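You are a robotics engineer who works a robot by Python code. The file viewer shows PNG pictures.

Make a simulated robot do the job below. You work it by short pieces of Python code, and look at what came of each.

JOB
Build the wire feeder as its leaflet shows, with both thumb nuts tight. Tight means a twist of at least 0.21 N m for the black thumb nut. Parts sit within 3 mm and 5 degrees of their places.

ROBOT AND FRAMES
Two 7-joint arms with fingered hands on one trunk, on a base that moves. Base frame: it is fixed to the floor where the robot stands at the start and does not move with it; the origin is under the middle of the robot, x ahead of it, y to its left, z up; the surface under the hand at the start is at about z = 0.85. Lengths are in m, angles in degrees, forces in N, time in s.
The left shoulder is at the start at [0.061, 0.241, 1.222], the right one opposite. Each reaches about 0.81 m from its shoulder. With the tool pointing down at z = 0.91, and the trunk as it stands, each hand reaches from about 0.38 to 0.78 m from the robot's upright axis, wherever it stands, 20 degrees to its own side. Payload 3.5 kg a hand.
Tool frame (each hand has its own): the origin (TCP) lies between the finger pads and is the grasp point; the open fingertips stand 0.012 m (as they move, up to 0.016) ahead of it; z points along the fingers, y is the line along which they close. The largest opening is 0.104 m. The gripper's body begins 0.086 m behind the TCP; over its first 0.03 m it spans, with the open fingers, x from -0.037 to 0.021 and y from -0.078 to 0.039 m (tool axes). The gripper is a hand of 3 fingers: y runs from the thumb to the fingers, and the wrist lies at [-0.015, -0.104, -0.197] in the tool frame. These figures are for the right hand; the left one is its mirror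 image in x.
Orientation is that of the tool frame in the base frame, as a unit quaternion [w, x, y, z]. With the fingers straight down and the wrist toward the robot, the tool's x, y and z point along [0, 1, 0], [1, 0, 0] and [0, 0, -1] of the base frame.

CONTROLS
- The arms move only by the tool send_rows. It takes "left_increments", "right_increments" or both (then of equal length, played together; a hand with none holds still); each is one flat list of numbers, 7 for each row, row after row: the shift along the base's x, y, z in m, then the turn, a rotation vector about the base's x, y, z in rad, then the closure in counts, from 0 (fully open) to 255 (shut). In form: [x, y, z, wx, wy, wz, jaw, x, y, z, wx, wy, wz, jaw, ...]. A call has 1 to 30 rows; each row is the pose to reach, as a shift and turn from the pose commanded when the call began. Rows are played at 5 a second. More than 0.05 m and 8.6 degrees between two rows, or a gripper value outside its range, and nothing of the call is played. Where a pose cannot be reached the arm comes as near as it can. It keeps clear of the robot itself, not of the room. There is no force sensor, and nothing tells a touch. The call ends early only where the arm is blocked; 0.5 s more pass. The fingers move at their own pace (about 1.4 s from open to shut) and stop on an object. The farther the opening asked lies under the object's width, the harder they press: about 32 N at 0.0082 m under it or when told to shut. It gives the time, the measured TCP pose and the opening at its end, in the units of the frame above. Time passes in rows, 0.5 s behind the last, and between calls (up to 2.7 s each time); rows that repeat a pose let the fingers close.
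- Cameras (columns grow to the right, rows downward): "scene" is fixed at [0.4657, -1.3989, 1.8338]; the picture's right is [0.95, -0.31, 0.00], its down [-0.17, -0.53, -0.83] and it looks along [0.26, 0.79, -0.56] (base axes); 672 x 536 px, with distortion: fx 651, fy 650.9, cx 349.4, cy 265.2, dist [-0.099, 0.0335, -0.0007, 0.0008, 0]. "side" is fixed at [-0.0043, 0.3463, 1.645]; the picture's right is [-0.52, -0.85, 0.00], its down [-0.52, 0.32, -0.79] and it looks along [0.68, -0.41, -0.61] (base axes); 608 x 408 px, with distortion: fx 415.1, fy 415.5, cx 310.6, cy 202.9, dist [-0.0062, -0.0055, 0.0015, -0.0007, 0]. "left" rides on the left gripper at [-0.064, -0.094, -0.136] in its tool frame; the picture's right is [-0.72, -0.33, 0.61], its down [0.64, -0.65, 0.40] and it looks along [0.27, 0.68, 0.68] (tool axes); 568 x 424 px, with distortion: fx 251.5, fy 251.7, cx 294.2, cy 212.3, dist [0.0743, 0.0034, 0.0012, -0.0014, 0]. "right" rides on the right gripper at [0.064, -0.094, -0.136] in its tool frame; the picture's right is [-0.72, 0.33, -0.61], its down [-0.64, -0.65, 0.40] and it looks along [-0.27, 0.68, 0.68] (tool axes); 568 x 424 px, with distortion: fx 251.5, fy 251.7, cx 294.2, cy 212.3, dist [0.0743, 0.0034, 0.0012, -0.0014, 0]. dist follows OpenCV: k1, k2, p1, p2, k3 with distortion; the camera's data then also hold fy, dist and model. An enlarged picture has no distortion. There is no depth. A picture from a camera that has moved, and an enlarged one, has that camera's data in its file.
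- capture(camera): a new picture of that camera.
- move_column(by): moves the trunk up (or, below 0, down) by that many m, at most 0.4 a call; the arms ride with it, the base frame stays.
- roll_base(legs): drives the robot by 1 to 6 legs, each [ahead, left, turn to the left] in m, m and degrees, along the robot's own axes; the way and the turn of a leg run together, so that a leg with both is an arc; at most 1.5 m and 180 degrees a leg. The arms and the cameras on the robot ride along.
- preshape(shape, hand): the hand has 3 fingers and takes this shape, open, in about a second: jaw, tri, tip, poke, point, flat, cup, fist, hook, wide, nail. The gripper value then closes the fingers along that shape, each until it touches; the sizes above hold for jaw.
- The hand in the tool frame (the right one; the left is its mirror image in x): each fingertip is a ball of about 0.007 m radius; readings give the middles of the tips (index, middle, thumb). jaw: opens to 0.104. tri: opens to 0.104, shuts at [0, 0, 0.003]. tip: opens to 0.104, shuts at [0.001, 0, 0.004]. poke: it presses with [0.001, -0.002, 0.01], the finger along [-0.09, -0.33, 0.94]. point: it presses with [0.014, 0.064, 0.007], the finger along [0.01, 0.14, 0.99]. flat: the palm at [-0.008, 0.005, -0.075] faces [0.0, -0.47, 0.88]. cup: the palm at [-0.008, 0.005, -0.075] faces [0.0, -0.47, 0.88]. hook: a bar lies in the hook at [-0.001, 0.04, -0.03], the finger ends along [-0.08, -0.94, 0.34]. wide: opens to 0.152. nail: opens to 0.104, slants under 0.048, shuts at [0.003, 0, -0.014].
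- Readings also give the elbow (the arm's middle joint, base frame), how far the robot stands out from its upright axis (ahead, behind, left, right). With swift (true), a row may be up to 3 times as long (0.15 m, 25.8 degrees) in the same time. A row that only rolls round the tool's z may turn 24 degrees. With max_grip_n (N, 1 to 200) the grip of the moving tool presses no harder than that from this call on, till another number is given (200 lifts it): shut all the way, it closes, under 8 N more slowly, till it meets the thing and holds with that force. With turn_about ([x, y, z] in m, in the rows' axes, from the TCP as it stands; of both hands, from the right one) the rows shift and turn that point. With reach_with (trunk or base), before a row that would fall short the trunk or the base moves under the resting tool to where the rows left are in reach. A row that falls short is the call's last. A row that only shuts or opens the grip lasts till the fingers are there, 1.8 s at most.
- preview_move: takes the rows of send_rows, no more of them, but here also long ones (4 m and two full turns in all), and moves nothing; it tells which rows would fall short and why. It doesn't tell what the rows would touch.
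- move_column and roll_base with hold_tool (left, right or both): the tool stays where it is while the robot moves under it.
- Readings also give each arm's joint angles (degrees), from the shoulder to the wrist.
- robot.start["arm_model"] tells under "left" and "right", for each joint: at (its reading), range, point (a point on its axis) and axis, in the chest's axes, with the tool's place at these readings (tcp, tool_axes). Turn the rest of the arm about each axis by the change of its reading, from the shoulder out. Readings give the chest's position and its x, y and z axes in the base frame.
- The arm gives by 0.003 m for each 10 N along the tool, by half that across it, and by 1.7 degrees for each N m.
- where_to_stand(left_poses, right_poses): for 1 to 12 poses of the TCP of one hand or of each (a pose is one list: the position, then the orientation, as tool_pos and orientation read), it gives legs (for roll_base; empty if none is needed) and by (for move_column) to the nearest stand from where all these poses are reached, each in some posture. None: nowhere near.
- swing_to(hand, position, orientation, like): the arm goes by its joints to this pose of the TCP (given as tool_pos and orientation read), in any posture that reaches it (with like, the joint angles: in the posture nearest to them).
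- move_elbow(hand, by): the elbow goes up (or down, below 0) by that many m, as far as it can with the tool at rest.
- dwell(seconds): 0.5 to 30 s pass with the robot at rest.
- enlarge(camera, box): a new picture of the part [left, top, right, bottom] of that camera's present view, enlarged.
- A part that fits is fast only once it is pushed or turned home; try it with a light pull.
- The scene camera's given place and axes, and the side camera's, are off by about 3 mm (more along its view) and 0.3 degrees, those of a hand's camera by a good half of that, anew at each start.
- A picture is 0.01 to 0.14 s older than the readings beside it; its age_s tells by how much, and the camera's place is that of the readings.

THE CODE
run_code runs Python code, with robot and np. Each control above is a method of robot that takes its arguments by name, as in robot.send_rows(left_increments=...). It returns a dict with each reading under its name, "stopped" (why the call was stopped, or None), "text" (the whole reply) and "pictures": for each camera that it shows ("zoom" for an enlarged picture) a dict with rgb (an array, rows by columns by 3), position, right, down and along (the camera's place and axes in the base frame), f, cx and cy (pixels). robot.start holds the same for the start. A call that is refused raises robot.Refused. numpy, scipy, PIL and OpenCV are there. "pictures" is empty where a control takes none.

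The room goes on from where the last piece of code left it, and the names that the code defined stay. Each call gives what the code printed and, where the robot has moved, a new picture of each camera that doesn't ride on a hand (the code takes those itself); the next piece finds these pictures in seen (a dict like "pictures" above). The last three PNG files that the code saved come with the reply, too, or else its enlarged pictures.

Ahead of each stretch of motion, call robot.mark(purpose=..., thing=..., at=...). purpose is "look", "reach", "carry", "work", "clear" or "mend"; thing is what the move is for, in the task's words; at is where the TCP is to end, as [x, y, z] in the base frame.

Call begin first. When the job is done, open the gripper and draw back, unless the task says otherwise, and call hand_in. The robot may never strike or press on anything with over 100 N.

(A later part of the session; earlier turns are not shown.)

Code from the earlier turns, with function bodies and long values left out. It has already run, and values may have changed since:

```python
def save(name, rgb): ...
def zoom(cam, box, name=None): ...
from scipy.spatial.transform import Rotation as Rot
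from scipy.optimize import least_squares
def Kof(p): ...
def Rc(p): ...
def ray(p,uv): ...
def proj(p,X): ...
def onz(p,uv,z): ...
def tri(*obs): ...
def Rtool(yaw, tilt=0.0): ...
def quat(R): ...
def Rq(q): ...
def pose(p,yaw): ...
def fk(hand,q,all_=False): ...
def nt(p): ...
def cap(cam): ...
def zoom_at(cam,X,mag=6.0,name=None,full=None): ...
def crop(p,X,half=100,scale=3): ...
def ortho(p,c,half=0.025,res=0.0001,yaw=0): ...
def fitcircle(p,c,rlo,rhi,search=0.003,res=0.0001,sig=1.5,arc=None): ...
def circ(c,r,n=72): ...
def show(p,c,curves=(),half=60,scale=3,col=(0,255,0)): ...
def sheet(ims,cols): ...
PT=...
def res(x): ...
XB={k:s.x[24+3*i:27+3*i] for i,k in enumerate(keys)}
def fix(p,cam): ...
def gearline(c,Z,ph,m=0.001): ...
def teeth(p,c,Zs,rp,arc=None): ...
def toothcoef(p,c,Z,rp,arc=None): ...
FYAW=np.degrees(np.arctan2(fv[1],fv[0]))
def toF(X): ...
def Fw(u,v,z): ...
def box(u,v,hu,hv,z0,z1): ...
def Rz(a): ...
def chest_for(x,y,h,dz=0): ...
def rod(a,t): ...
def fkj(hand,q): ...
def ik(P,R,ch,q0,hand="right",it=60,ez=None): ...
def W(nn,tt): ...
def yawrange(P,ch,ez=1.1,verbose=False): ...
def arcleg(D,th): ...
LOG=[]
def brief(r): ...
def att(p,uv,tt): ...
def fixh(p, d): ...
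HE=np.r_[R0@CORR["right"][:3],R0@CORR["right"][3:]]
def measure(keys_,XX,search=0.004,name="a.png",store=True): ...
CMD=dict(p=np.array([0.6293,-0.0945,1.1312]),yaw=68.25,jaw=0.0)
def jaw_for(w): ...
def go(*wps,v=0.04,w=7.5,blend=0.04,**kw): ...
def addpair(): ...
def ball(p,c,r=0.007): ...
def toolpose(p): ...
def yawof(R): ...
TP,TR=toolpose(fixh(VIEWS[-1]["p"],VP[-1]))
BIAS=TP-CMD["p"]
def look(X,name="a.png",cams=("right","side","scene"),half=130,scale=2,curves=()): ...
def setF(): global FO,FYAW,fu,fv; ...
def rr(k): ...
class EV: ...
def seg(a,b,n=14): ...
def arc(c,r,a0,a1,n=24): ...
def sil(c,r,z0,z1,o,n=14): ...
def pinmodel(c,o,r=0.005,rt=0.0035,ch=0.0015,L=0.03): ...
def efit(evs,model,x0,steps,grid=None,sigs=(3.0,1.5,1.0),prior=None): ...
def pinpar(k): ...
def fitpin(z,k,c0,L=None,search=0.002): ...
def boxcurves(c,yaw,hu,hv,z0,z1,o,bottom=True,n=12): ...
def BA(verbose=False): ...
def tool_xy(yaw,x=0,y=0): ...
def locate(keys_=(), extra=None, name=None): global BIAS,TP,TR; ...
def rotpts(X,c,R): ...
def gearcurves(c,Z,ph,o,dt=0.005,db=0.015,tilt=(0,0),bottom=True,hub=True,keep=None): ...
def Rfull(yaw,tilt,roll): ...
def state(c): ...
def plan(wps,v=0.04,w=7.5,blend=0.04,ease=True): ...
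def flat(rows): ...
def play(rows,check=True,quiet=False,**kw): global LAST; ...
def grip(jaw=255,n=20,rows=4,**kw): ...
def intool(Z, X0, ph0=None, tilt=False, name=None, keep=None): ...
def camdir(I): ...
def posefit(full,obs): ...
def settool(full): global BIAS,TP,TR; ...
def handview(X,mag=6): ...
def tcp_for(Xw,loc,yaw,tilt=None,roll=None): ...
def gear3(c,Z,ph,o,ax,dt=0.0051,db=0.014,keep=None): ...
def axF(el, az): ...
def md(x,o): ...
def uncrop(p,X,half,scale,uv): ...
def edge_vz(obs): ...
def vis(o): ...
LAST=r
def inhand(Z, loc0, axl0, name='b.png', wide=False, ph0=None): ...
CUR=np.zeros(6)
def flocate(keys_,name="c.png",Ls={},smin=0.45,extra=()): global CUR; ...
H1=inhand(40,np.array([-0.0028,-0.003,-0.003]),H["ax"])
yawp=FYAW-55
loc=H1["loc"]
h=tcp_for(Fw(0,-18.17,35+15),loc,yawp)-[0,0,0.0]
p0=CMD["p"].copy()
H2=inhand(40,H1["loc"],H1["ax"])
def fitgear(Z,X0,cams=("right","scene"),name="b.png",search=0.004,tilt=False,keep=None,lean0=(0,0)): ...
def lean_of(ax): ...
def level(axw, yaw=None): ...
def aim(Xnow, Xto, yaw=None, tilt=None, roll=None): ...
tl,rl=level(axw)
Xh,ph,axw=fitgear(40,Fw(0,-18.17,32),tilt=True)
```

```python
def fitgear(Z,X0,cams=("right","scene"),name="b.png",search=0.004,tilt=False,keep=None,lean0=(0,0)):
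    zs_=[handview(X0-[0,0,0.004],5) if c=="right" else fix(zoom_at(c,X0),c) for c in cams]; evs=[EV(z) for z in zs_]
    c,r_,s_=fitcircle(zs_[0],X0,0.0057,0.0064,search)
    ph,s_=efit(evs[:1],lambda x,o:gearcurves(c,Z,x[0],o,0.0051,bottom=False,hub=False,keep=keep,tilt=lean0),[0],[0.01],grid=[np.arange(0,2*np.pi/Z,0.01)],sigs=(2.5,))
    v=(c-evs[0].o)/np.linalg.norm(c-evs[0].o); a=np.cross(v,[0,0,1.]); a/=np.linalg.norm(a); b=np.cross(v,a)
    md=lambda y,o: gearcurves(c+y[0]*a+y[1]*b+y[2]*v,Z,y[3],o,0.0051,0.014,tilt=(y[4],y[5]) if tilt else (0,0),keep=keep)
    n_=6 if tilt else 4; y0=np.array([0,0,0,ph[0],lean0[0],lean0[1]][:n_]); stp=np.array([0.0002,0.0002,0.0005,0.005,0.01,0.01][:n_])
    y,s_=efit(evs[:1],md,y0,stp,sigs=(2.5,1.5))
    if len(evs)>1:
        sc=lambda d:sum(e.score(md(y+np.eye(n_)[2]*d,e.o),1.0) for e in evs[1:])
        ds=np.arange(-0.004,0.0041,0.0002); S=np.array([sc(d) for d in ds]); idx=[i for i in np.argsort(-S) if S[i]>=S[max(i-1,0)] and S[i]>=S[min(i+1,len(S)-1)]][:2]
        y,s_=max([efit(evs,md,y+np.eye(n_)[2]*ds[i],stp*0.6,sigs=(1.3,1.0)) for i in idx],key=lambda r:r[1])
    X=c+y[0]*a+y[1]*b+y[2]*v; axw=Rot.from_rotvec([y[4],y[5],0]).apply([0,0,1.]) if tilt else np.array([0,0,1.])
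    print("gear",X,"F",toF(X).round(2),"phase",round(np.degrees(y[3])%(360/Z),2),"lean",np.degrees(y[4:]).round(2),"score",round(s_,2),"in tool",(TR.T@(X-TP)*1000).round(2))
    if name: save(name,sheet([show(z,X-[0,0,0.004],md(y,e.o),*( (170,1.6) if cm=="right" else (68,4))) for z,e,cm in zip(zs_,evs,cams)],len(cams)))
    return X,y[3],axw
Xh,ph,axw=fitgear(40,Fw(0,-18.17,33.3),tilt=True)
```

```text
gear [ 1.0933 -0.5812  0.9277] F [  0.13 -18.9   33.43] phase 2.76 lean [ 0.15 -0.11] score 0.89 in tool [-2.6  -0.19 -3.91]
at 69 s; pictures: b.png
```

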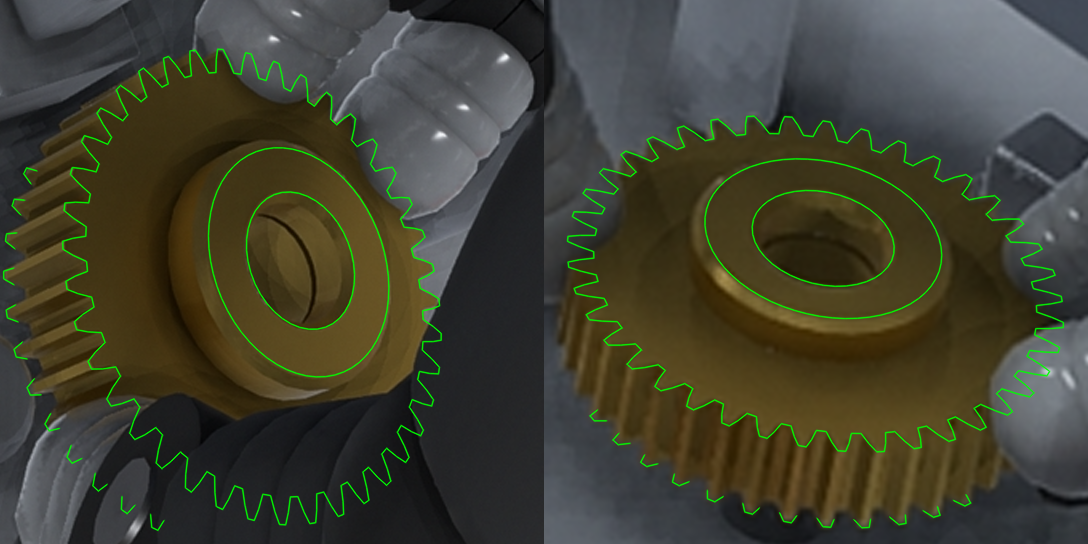

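```python
robot.mark(purpose="carry",thing="brass gear",at=[float(x) for x in Fw(0,-18.17,22)])
go(aim(Xh,Fw(0,-18.17,31)),dict(aim(Xh,Fw(0,-18.17,25.2)),v=0.003),blend=0.001,v=0.003)
flocate(["studL_top","shBL_top","shFL_top"],name=None)
Xh,ph,axw=fitgear(40,Fw(0,-18.17,25.2),tilt=True)
o=look(Xh-[0,0,0.005],cams=("right","scene"),scale=2.6)
```

```text
t 70.2 rows 5 cmd [ 1.0958 -0.579   0.9158] -36.4 read-cmd [-1.   0.4  1.2] -0.05 w 0.0329 elbow [0.8233, -0.7113, 1.212] q [94.4, 97.7, -109.1, 83.9, 51.9, -75.1, 103.1] 
    tips [[0.0071, 0.0219, 0.0022], [-0.0104, 0.0217, 0.0031], [0.0016, -0.0252, 0.0031]]
[('studL_top', [-0.6, 1.3], 0.8), ('shBL_top', [-0.5, 1.4], 0.65), ('shFL_top', [-0.5, 1.5], 0.7)] res [0.06 0.06 0.06]
tool [ 1.0957 -0.5791  0.9164] bias [-0.06 -0.09  0.61] turn off [ 0.07 -0.26 -0.03]
gear [ 1.094  -0.5809  0.9202] F [  0.12 -18.17  25.89] phase 2.61 lean [ 0.13 -0.27] score 0.93 in tool [-2.62 -0.14 -3.76]
at 70 s; pictures: scene, side, b.png, a.png
```

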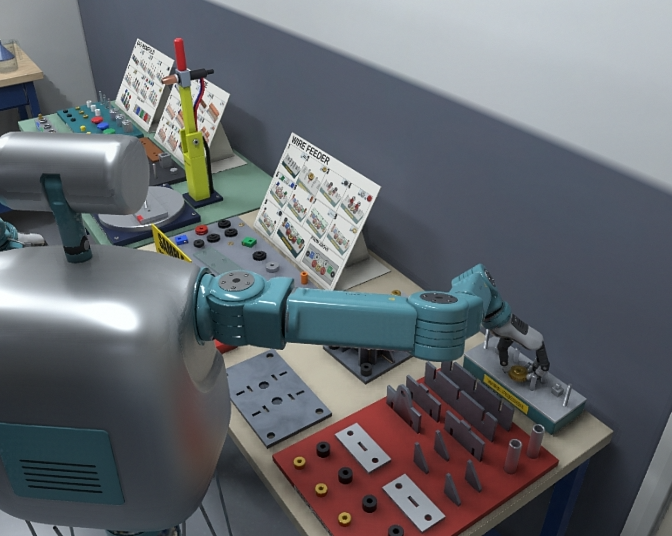

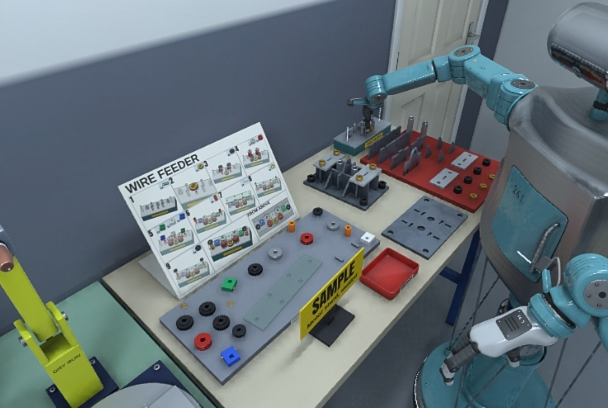

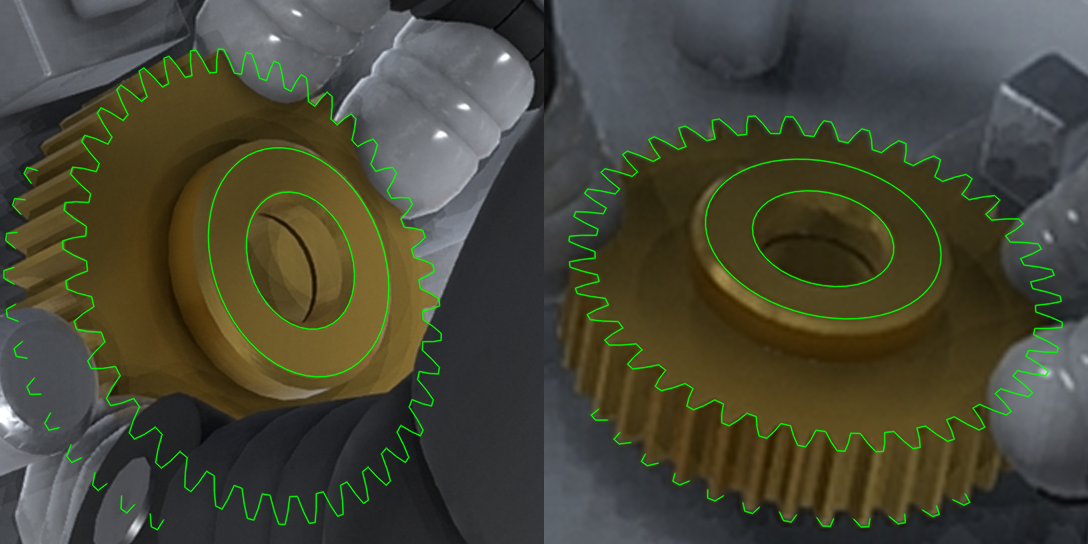

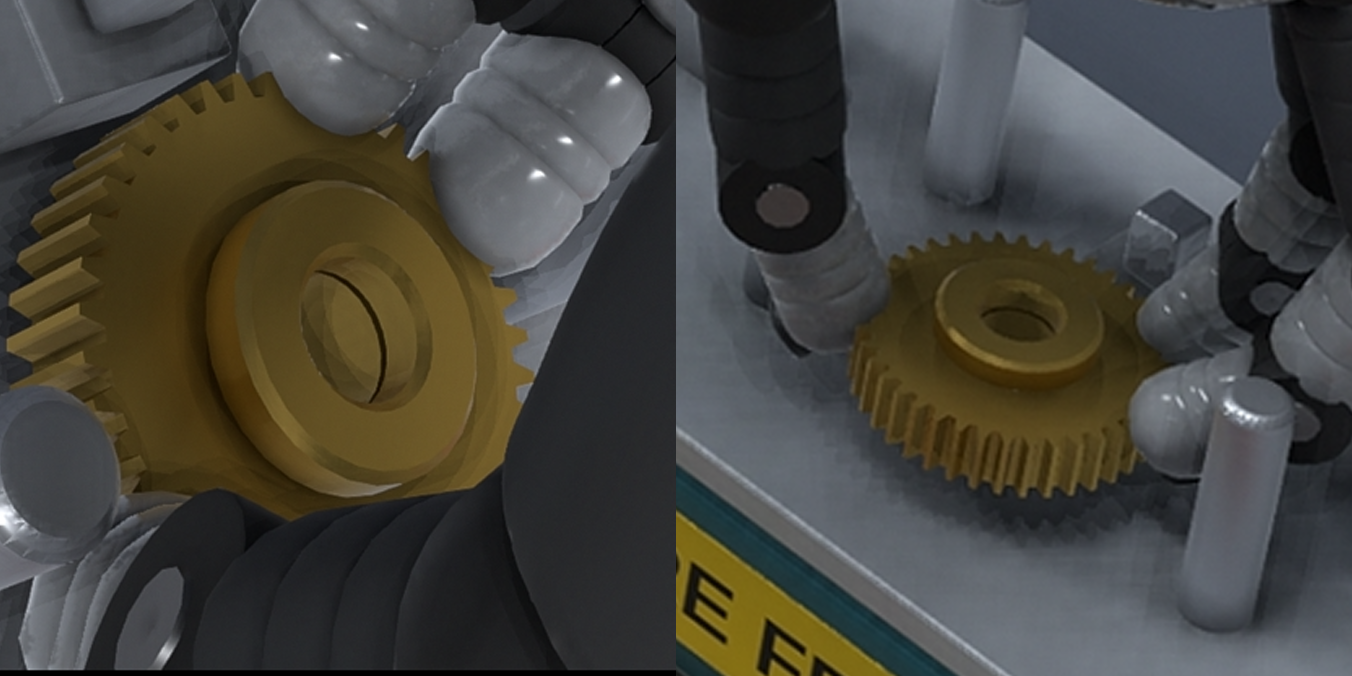

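```python
robot.mark(purpose="clear",thing="brass gear",at=[float(x) for x in CMD["p"]+[0,0,0.06]])
grip(jaw_for(0.042),12,2)
p0=CMD["p"].copy()
go(dict(p=p0+[0,0,0.055],v=0.018))
flocate(["studL_top","shBL_top","shFL_top"],name=None)
Xb,phB,axw=fitgear(40,Fw(0,-18.17,15),tilt=True)
o=look(Xb,cams=("right","scene"),scale=2.6)
```

```text
t 71.6 rows 2 cmd [ 1.0958 -0.579   0.9158] -36.4 read-cmd [-0.9  0.4  1. ] -0.05 w 0.0413 elbow [0.8233, -0.7113, 1.212] q [94.4, 97.6, -109.1, 83.9, 51.9, -75.0, 103.1] 
    tips [[0.0076, 0.0268, 0.0038], [-0.0112, 0.0268, 0.0037], [-0.0003, -0.0302, 0.0029]]
t 73.0 rows 5 cmd [ 1.0958 -0.579   0.9708] -36.4 read-cmd [0.5 0.3 0.7] -0.05 w 0.0413 elbow [0.8188, -0.7241, 1.2107] q [96.9, 100.7, -100.1, 86.8, 51.2, -84.0, 96.0] 
    tips [[0.0076, 0.0268, 0.0038], [-0.0112, 0.0268, 0.0037], [-0.0003, -0.0302, 0.0029]]
[('studL_top', [-0.7, 1.5], 0.92), ('shBL_top', [-0.6, 1.6], 0.53), ('shFL_top', [-0.6, 1.7], 0.62)] res [0.07 0.03 0.05]
tool [ 1.0967 -0.5794  0.9717] bias [ 0.91 -0.43  0.97] turn off [ 0.05 -0.17 -0.02]
gear [ 1.094  -0.5809  0.9093] F [  0.1  -18.15  15.03] phase 5.52 lean [-0.08  0.08] score 1.18 in tool [-1.14 -3.63 62.36]
at 73 s; pictures: scene, side, b.png, a.png
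```

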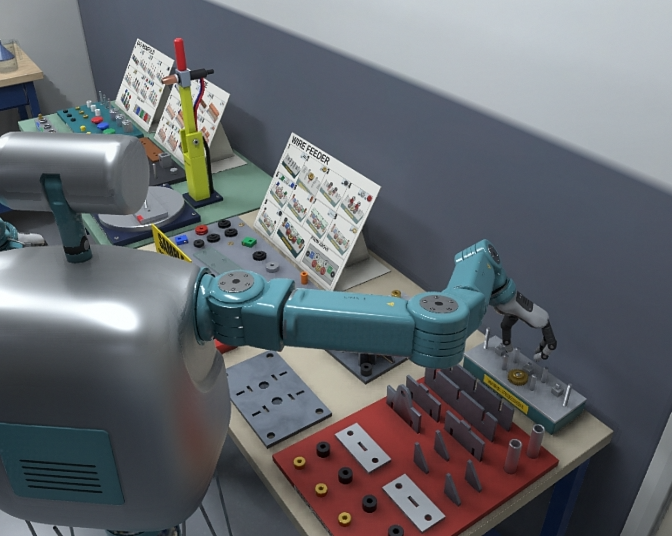

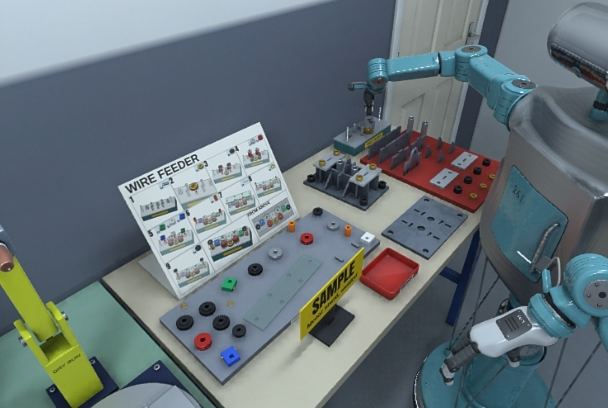

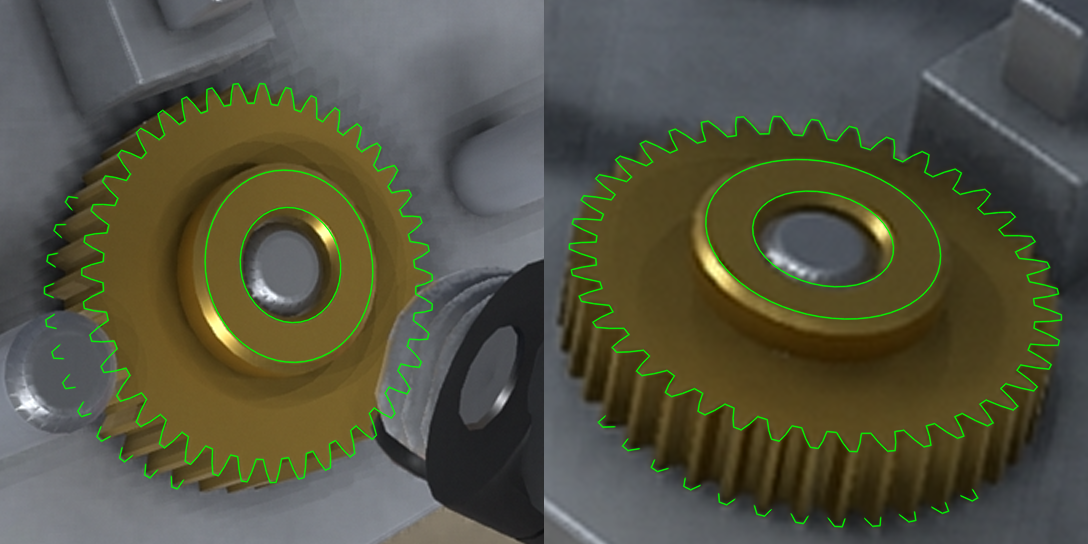

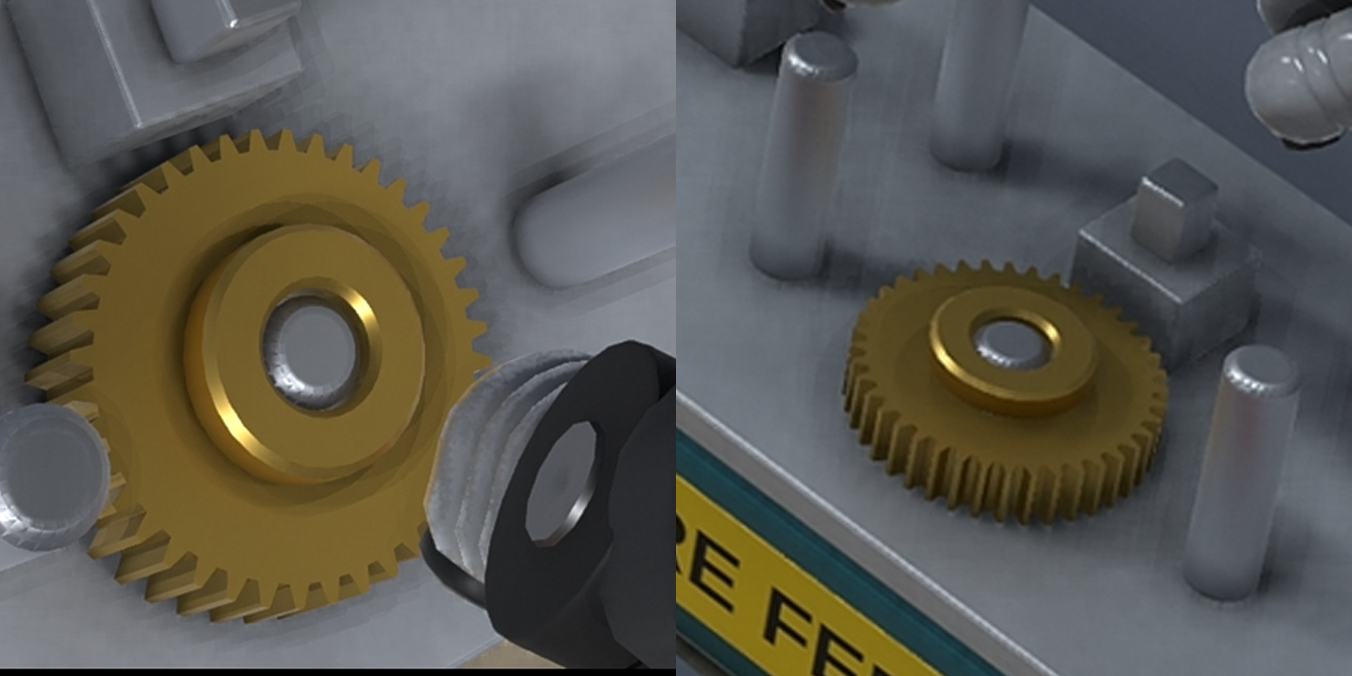

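```python
def basepose(): return np.array(LAST["robot x, y, heading"],float)
def drive(nn,tt,hh):
    global LAST
    b0=basepose(); D=(Rz(-b0[2])@np.r_[W(nn,tt)-b0[:2],0])[:2]; dh=hh-b0[2]
    if abs(dh)<0.8: dh=0.0
    r=robot.roll_base(legs=[arcleg(D,dh)]); LAST=r; LOG.append({k:v for k,v in r.items() if k!="pictures"})
    b1=basepose(); CMD["p"]=np.r_[b1[:2],0]+Rz(b1[2]-b0[2])@(CMD["p"]-np.r_[b0[:2],0]); CMD["yaw"]+=b1[2]-b0[2]
    print("t",r["t"],"base",b1,nt(b1[:2]),"stopped",r["stopped"],r.get("cut short"),"cmd",CMD["p"],"read-cmd",((np.array(r["right_tool_pos"])-CMD["p"])*1000).round(1),round(yawof(Rq(r["right_orientation"]))-CMD["yaw"],2),"w",r["right_width"],"elbow",r["right_elbow"])
    if r["stopped"]: raise RuntimeError(r["stopped"])
def ride(X,nn,tt):
    # where the hand must be now so that the drive to (nn,tt) brings it to X
    return np.array(X)-np.r_[W(nn,tt)-basepose()[:2],0]
STL=(0.118,0.24,68.3); STF=(0.120,0.62,68.3)
yA=-8.0
g=XB["gearA"]-tool_xy(yA,-0.0026,-0.002)
robot.mark(purpose="reach",thing="black gear",at=[float(g[0]),float(g[1]),0.878])
h=ride([g[0],g[1],0.995],*STL[:2]); p0=CMD["p"].copy()
go(dict(p=p0+[-0.02,0.02,0.03]),dict(p=h,yaw=yA,tilt=-1.0,roll=0,jaw=jaw_for(0.046)),blend=0.03)
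drive(*STL)
```

```text
t 76.1 rows 13 cmd [ 0.8072 -0.2748  0.995 ] -8.0 read-cmd [ 0.8 -0.2  2.6] -0.03 w 0.0455 elbow [0.8419, -0.5133, 1.228] q [101.1, 59.1, -100.4, 117.9, 61.3, -109.7, 131.6] 
    tips [[0.0068, 0.0301, 0.0044], [-0.0111, 0.0301, 0.004], [-0.0003, -0.03, 0.0032]]
t 78.8 base [ 0.1796 -0.1939 68.3   ] [0.115 0.238] stopped None None cmd [0.6879 0.0875 0.995 ] read-cmd [-1.3  1.   3.1] 0.3 w 0.0455 elbow [0.7199, -0.1482, 1.227]
at 79 s; pictures: scene, side
```

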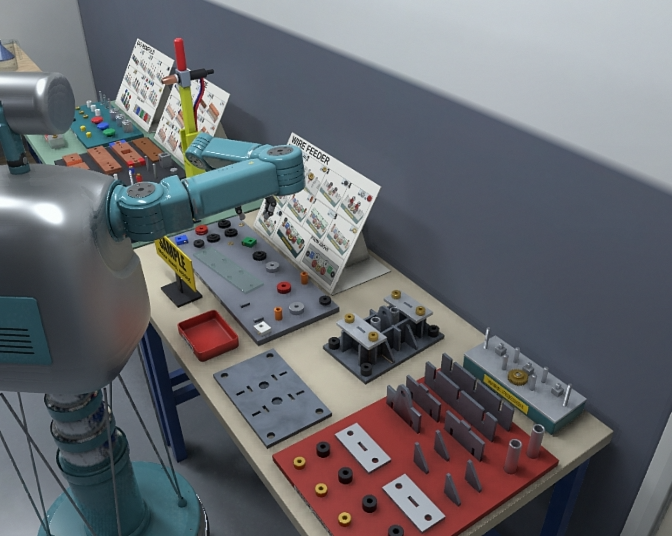

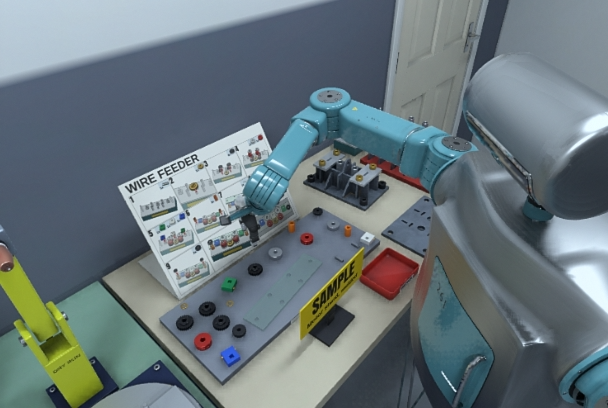

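```python
GONE=set()
def mlocate(keys_=None,name=None,maxn=5):
    global CUR
    CUR=np.zeros(6); full=cap("right"); f=fixh(full,HE); obs=[]; used=[]; ims=[]
    T_,R_=toolpose(full)
    cand=[k for k in (keys_ or PT) if k in XB and k not in GONE and k!="brass"]
    cand.sort(key=lambda k:np.linalg.norm(XB[k]-T_))
    for k in cand:
        X=XB[k]; u,v=proj(f,X)
        if (X-f["position"])@f["along"]<0.05 or not(14<u<554 and 14<v<410): continue
        if u>285 and v>140 or (u>235 and v>275): continue   # behind the hand
        z=handview(X); c,r_,s_=fitcircle(z,X,*rr(k),search=0.003)
        used.append((k,((c-X)[:2]*1000).round(1).tolist(),round(float(s_),2)))
        if s_>0.5: v=c-z["position"]; obs.append((X,Rc(z)@v/np.linalg.norm(v)))
        if len(obs)>=maxn: break
    if obs: CUR,rs=posefit(full,obs); print(used,"res",(np.linalg.norm(rs,axis=1)*0.15).round(2))
    else: print("no landmarks",used)
    settool(full)
mlocate()
g=XB["gearA"]-tool_xy(yA,-0.0024,-0.001); g[2]=XB["gearA"][2]-0.0034+0.004
go(dict(p=g-[BIAS[0],BIAS[1],0]+[0,0,0.025],yaw=yA,v=0.03),dict(p=g-[BIAS[0],BIAS[1],0],v=0.012),blend=0.01)
mlocate()
print("gear in tool",TR.T@(XB["gearA"]-TP)*1000)
o=look(XB["gearA"],cams=("right","scene","side"),scale=2)
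```

```text
[('gearA', [0.7, 0.5], 0.65), ('wash1', [1.0, 0.0], 1.14)] res [0.07 0.06]
tool [0.685  0.0878 0.9975] bias [-2.9   0.31  2.51] turn off [-0.03 -0.06  0.35]
t 80.5 rows 7 cmd [0.6934 0.0862 0.8812] -8.0 read-cmd [-1.4  0.1  1.5] 0.3 w 0.0455 elbow [0.716, -0.1399, 1.1826] q [87.4, 56.0, -106.4, 110.9, 49.6, -97.5, 137.3] 
    tips [[0.0068, 0.0301, 0.0044], [-0.0111, 0.0301, 0.004], [-0.0003, -0.03, 0.0032]]
[('gearA', [2.4, -1.8], 0.66), ('wash1', [2.0, -1.3], 1.23)] res [0.03 0.03]
tool [0.6913 0.0869 0.8823] bias [-2.16  0.75  1.04] turn off [-0.15 -0.05  0.31]
gear in tool [-2.9342 -1.7189  1.6175]
at 81 s; pictures: scene, side, a.png
```

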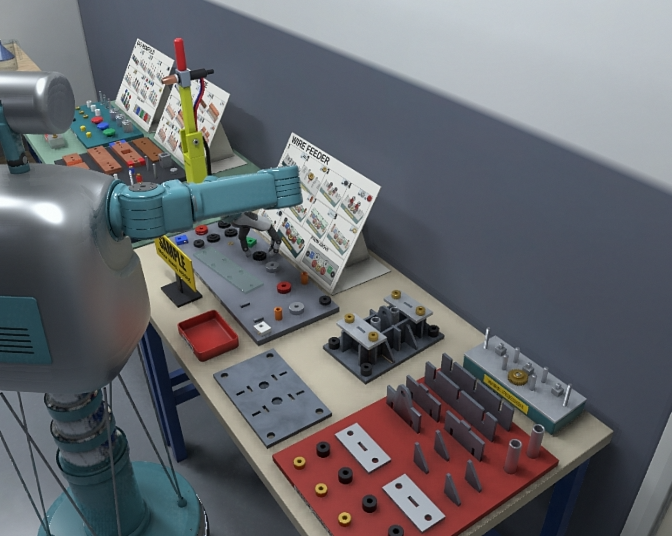

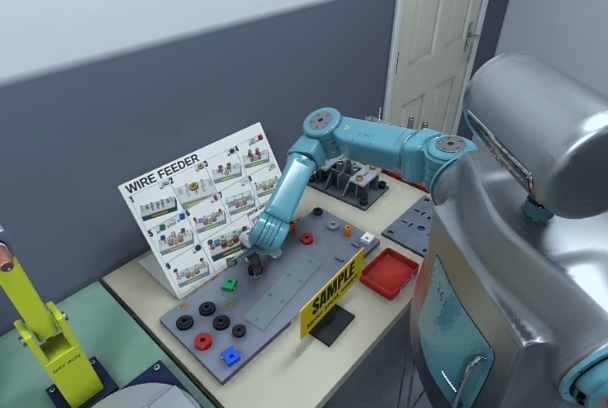

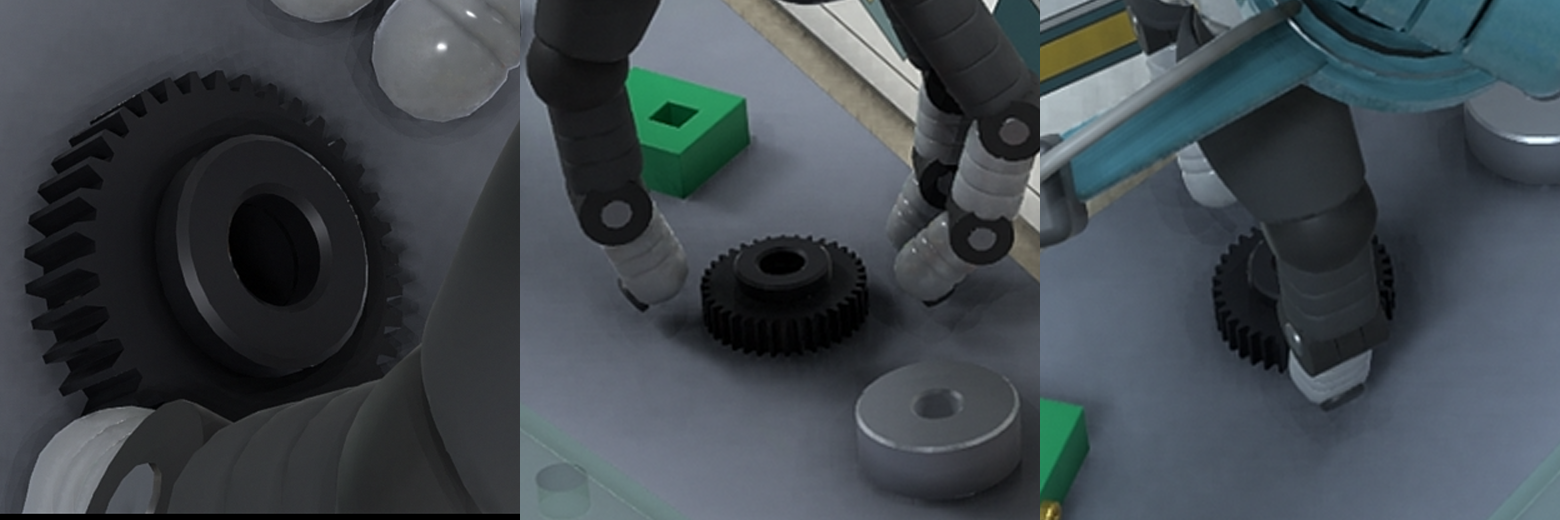

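```python
def settle_grip(dp,n,rows=9,pre=2):
    pp=CMD["p"]+dp; j=CMD["jaw"]
    R_=[state(dict(CMD,p=CMD["p"]+dp*(i+1)/pre,jaw=j)) for i in range(pre)]+[state(dict(CMD,p=pp,jaw=255))]*rows
    return play(R_,check=False,max_grip_n=n)
settle_grip(tool_xy(yA,-0.0004,-0.0005)+[0,0,-0.0053],15)
mlocate(["wash1","gearB","gearC","gearD"])
GONE.add("gearA")
X1,ph,axw=fitgear(36,XB["gearA"],tilt=True)
L1=TR.T@(X1-TP); A1=TR.T@axw
def margins(L,A):
    tips=np.array(LAST["right_fingertips"]); print("   tips under rim top mm",(-(tips-L)@A*1000-5.1).round(1),"radial",(np.linalg.norm(np.cross(tips-L,A),axis=1)*1000).round(1))
margins(L1,A1)
o=look(XB["gearA"],cams=("right","scene"),scale=2.6)
```

```text
t 84.1 rows 11 cmd [0.6929 0.0858 0.8759] -8.0 read-cmd [-2.7  3.2  5.4] 0.3 w 0.0244 elbow [0.7132, -0.1373, 1.1806] q [87.2, 55.6, -106.2, 110.7, 49.4, -97.6, 137.7] 
    tips [[0.0066, 0.0166, 0.0028], [-0.011, 0.0204, 0.0037], [0.0024, -0.02, 0.0039]]
[('wash1', [-0.6, -0.1], 1.21)] res [0.02]
tool [0.6893 0.0891 0.8808] bias [-3.59  3.24  4.81] turn off [ 0.05 -0.09  0.41]
gear [0.6887 0.0841 0.8801] F [-759.36 -190.64  -14.25] phase 8.99 lean [-0.41  0.35] score 0.96 in tool [-4.97  0.07  0.7 ]
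   tips under rim top mm [-3.5 -2.5 -1.5] radial [20.2 21.3 21.3]
at 84 s; pictures: scene, side, b.png, a.png
```

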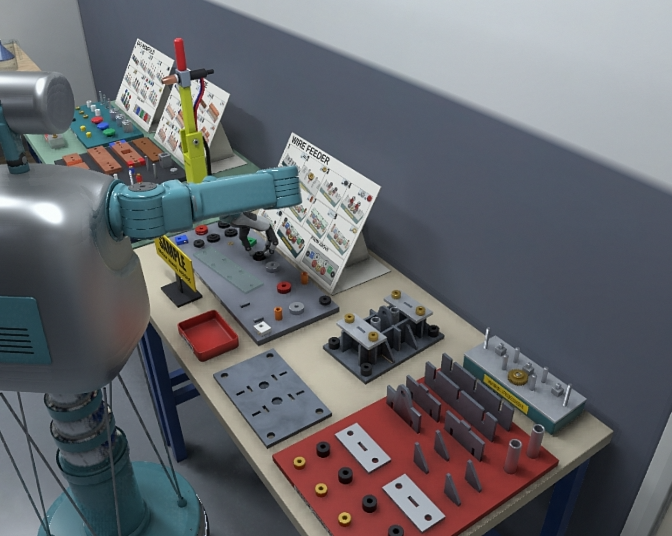

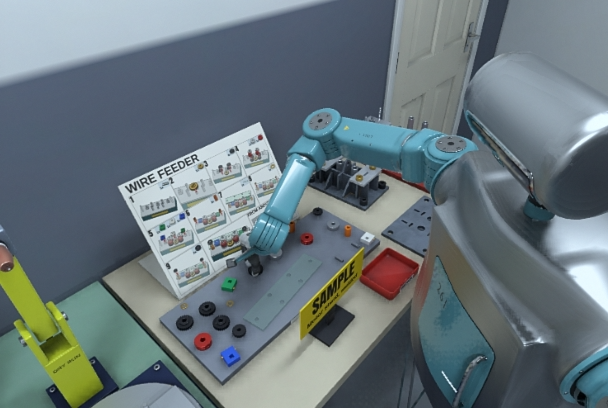

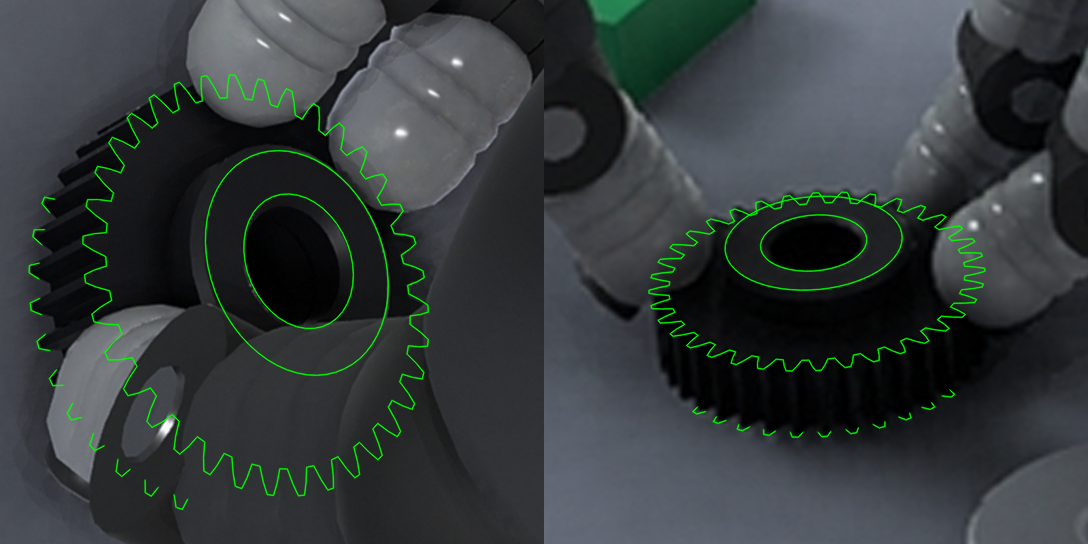

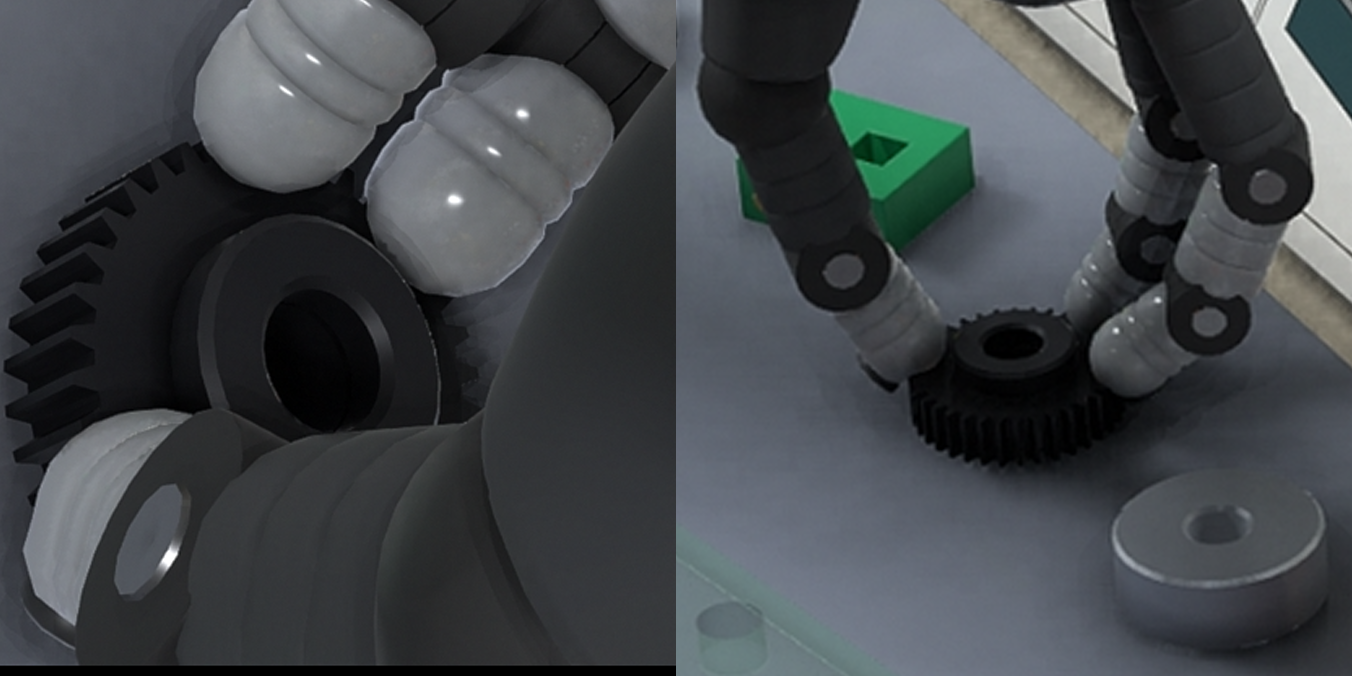

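```python
robot.mark(purpose="mend",thing="black gear",at=[float(x) for x in CMD["p"]])
bias0=np.array([-2.16,0.75,1.04])/1000
g=X1-tool_xy(yA,-0.0024,-0.0012); g[2]=XB["gearA"][2]-0.0036
play([state(dict(CMD,jaw=jaw_for(0.04)))]+[state(dict(CMD,p=g-bias0,jaw=jaw_for(0.04)))]*2,check=False)
mlocate(["wash1","gearB","gearC","gearD"])
X1,ph,axw=fitgear(36,X1,tilt=False); margins(TR.T@(X1-TP),TR.T@axw)
o=look(X1,cams=("right","scene"),scale=2.6)
```

```text
t 86.1 rows 3 cmd [0.6924 0.0856 0.876 ] -8.0 read-cmd [-3.2  0.8  1.3] 0.3 w 0.0419 elbow [0.7147, -0.1353, 1.1777] q [86.9, 55.7, -106.4, 110.8, 49.3, -97.3, 137.8] 
    tips [[0.0065, 0.0263, 0.0036], [-0.0103, 0.026, 0.0036], [-0.001, -0.03, 0.0032]]
[('wash1', [0.9, -0.5], 1.24)] res [0.03]
tool [0.6889 0.0875 0.8781] bias [-3.46  1.88  2.05] turn off [-0.07  0.12  0.38]
gear [0.6889 0.0824 0.8803] F [-757.66 -190.99  -13.99] phase 9.27 lean [] score 1.13 in tool [-5.02  0.7  -2.24]
   tips under rim top mm [0.4 0.3 0.8] radial [28.1 25.9 30.9]
at 86 s; pictures: scene, side, b.png, a.png
```

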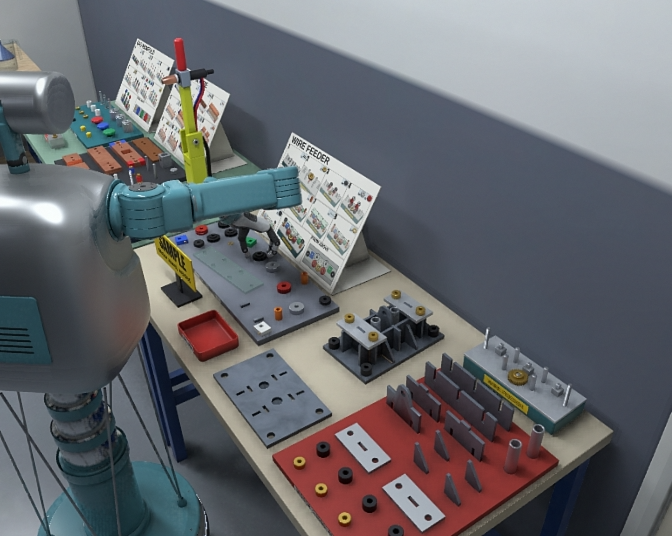

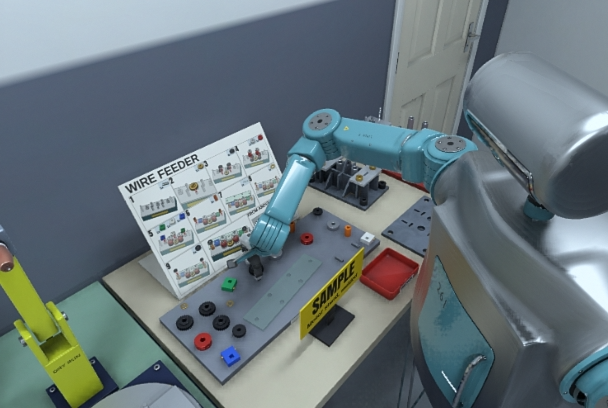

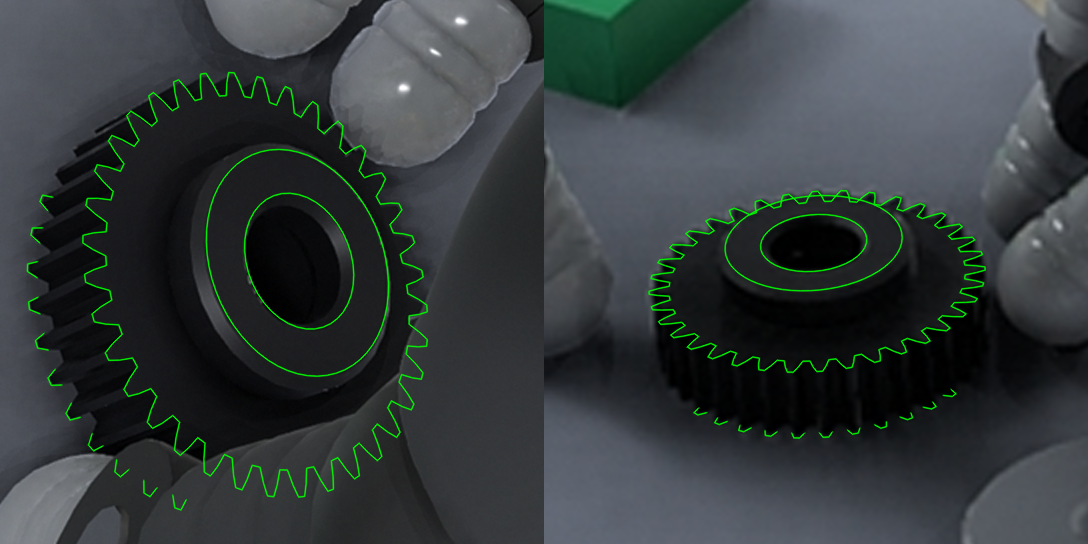

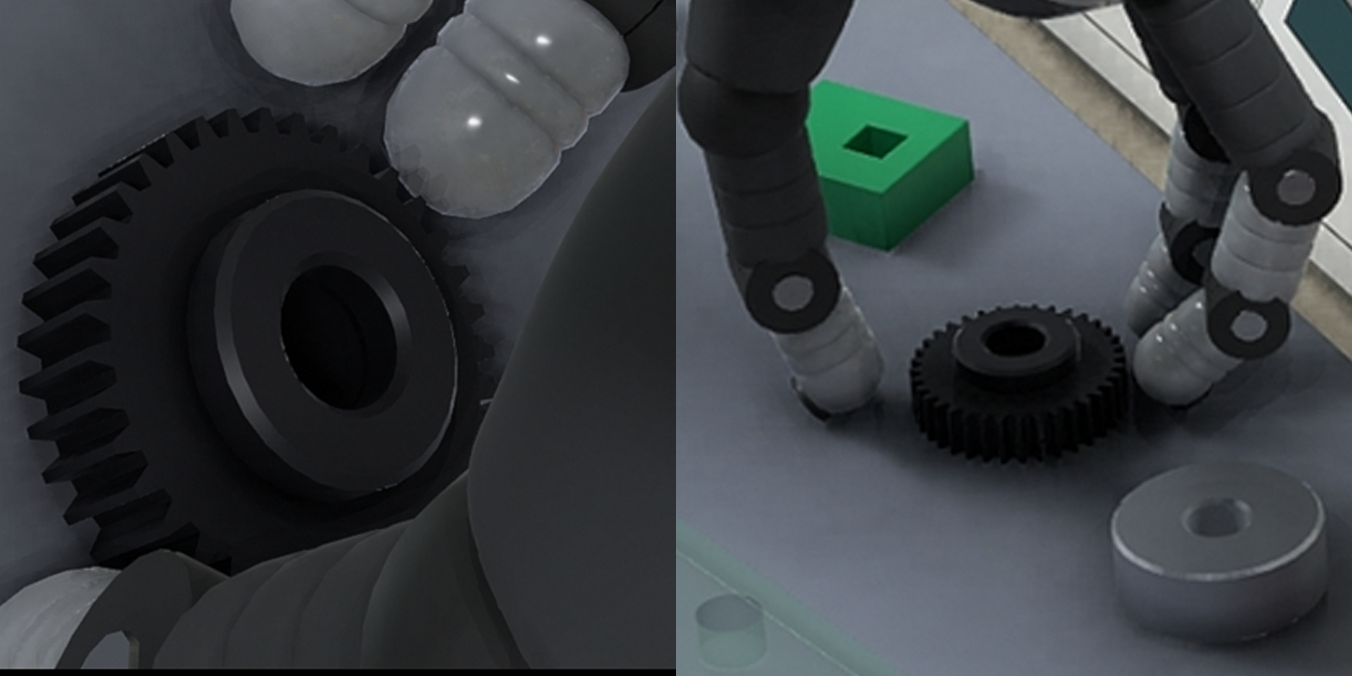

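```python
settle_grip(tool_xy(yA,-0.002,0.0008)+[0,0,0.0006],6,rows=8,pre=1)
mlocate(["wash1","gearB","gearC","gearD"])
X1,ph,axw=fitgear(36,X1,tilt=True); L1=TR.T@(X1-TP); A1=TR.T@axw; margins(L1,A1)
```

```text
t 88.4 rows 9 cmd [0.6929 0.0835 0.8766] -8.0 read-cmd [-2.9  1.7  1.8] 0.3 w 0.0269 elbow [0.7162, -0.1368, 1.177] q [86.8, 56.0, -106.5, 111.1, 49.2, -97.4, 137.9] 
    tips [[0.0056, 0.0202, 0.0039], [-0.0114, 0.0212, 0.0035], [-0.0004, -0.0234, 0.0026]]
[('wash1', [-1.0, -0.7], 1.23)] res [0.03]
tool [0.6889 0.0852 0.8787] bias [-4.    1.72  2.08] turn off [-0.17  0.04  0.34]
gear [0.6883 0.0815 0.8806] F [-757.01 -191.84  -13.68] phase 8.87 lean [-0.18  0.21] score 1.11 in tool [-3.75 -0.06 -1.92]
   tips under rim top mm [ 0.3 -0.1 -0.1] radial [22.4 22.7 23.5]
at 88 s; pictures: scene, side, b.png
```

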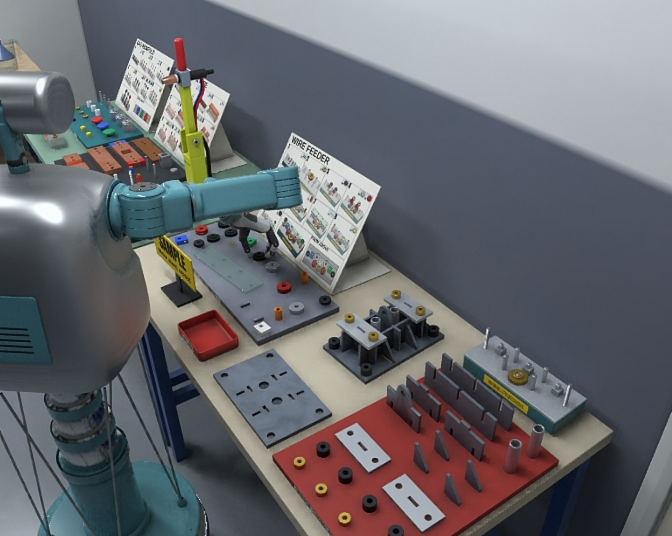

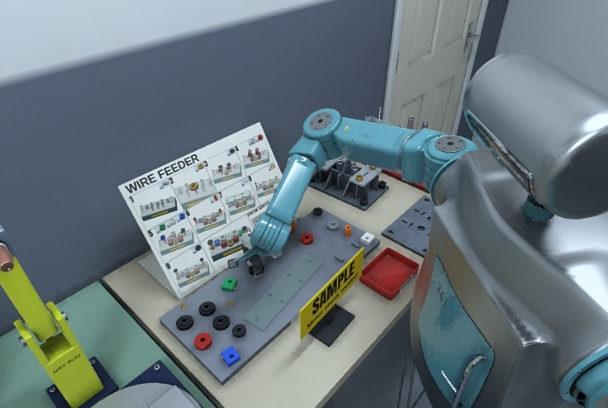

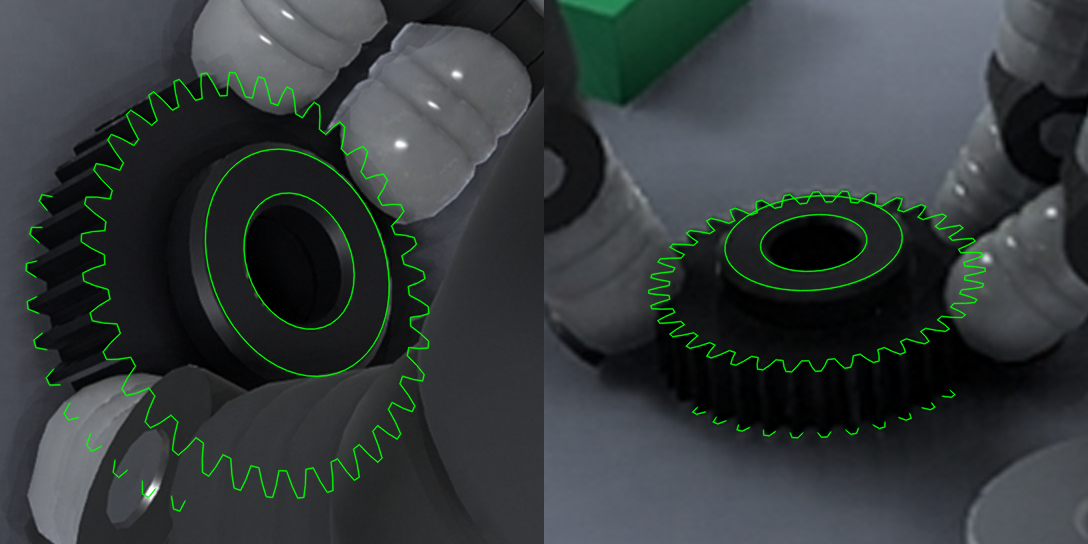

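```python
sup=XB["grey2"]; robot.mark(purpose="carry",thing="black gear",at=[float(sup[0]),float(sup[1]),0.893])
Rc_=Rfull(CMD["yaw"],CMD["tilt"],0); tg=sup+[0,0,0.015+0.0015]-Rc_@L1-bias0
p0=CMD["p"].copy()
rows=plan([dict(p=p0+[0,0,0.023],v=0.007),dict(p=[tg[0],tg[1],p0[2]+0.023],v=0.014),dict(p=tg,v=0.005)],blend=0.008)
play(np.vstack([[state(CMD)]*2,rows]))
mlocate(["wash1","gearB","gearC","gearD","red1","sp2"])
X1,ph,axw=fitgear(36,TP+TR@L1,tilt=True); L1=TR.T@(X1-TP); A1=TR.T@axw; margins(L1,A1); print("off the roller",(X1-sup)*1000)
o=look(X1,cams=("right","scene"),scale=2.6)
```

```text
t 91.5 rows 13 cmd [0.7129 0.0186 0.8941] -8.0 read-cmd [-2.   0.3  4.4] 0.3 w 0.0 elbow [0.731, -0.2116, 1.1922] q [90.0, 70.0, -109.1, 123.6, 46.4, -97.6, 135.8] 
    tips [[0.0068, 0.0036, 0.0037], [-0.0111, 0.0011, 0.0031], [-0.0001, -0.0055, 0.0023]]
no landmarks []
tool [0.7101 0.0182 0.8978] bias [-2.8  -0.43  3.69] turn off [-0.2  -0.06  0.27]
gear [0.7085 0.0175 0.9017] F [-689.92 -193.14    7.44] phase 4.99 lean [-1.5 -0.8] score 0.46 in tool [-0.91 -1.47 -3.93]
   tips under rim top mm [2.4 2.1 1.1] radial [ 9.4 10.4  4.1]
off the roller [-1.6816  1.842  21.1347]
at 92 s; pictures: scene, side, b.png, a.png
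```

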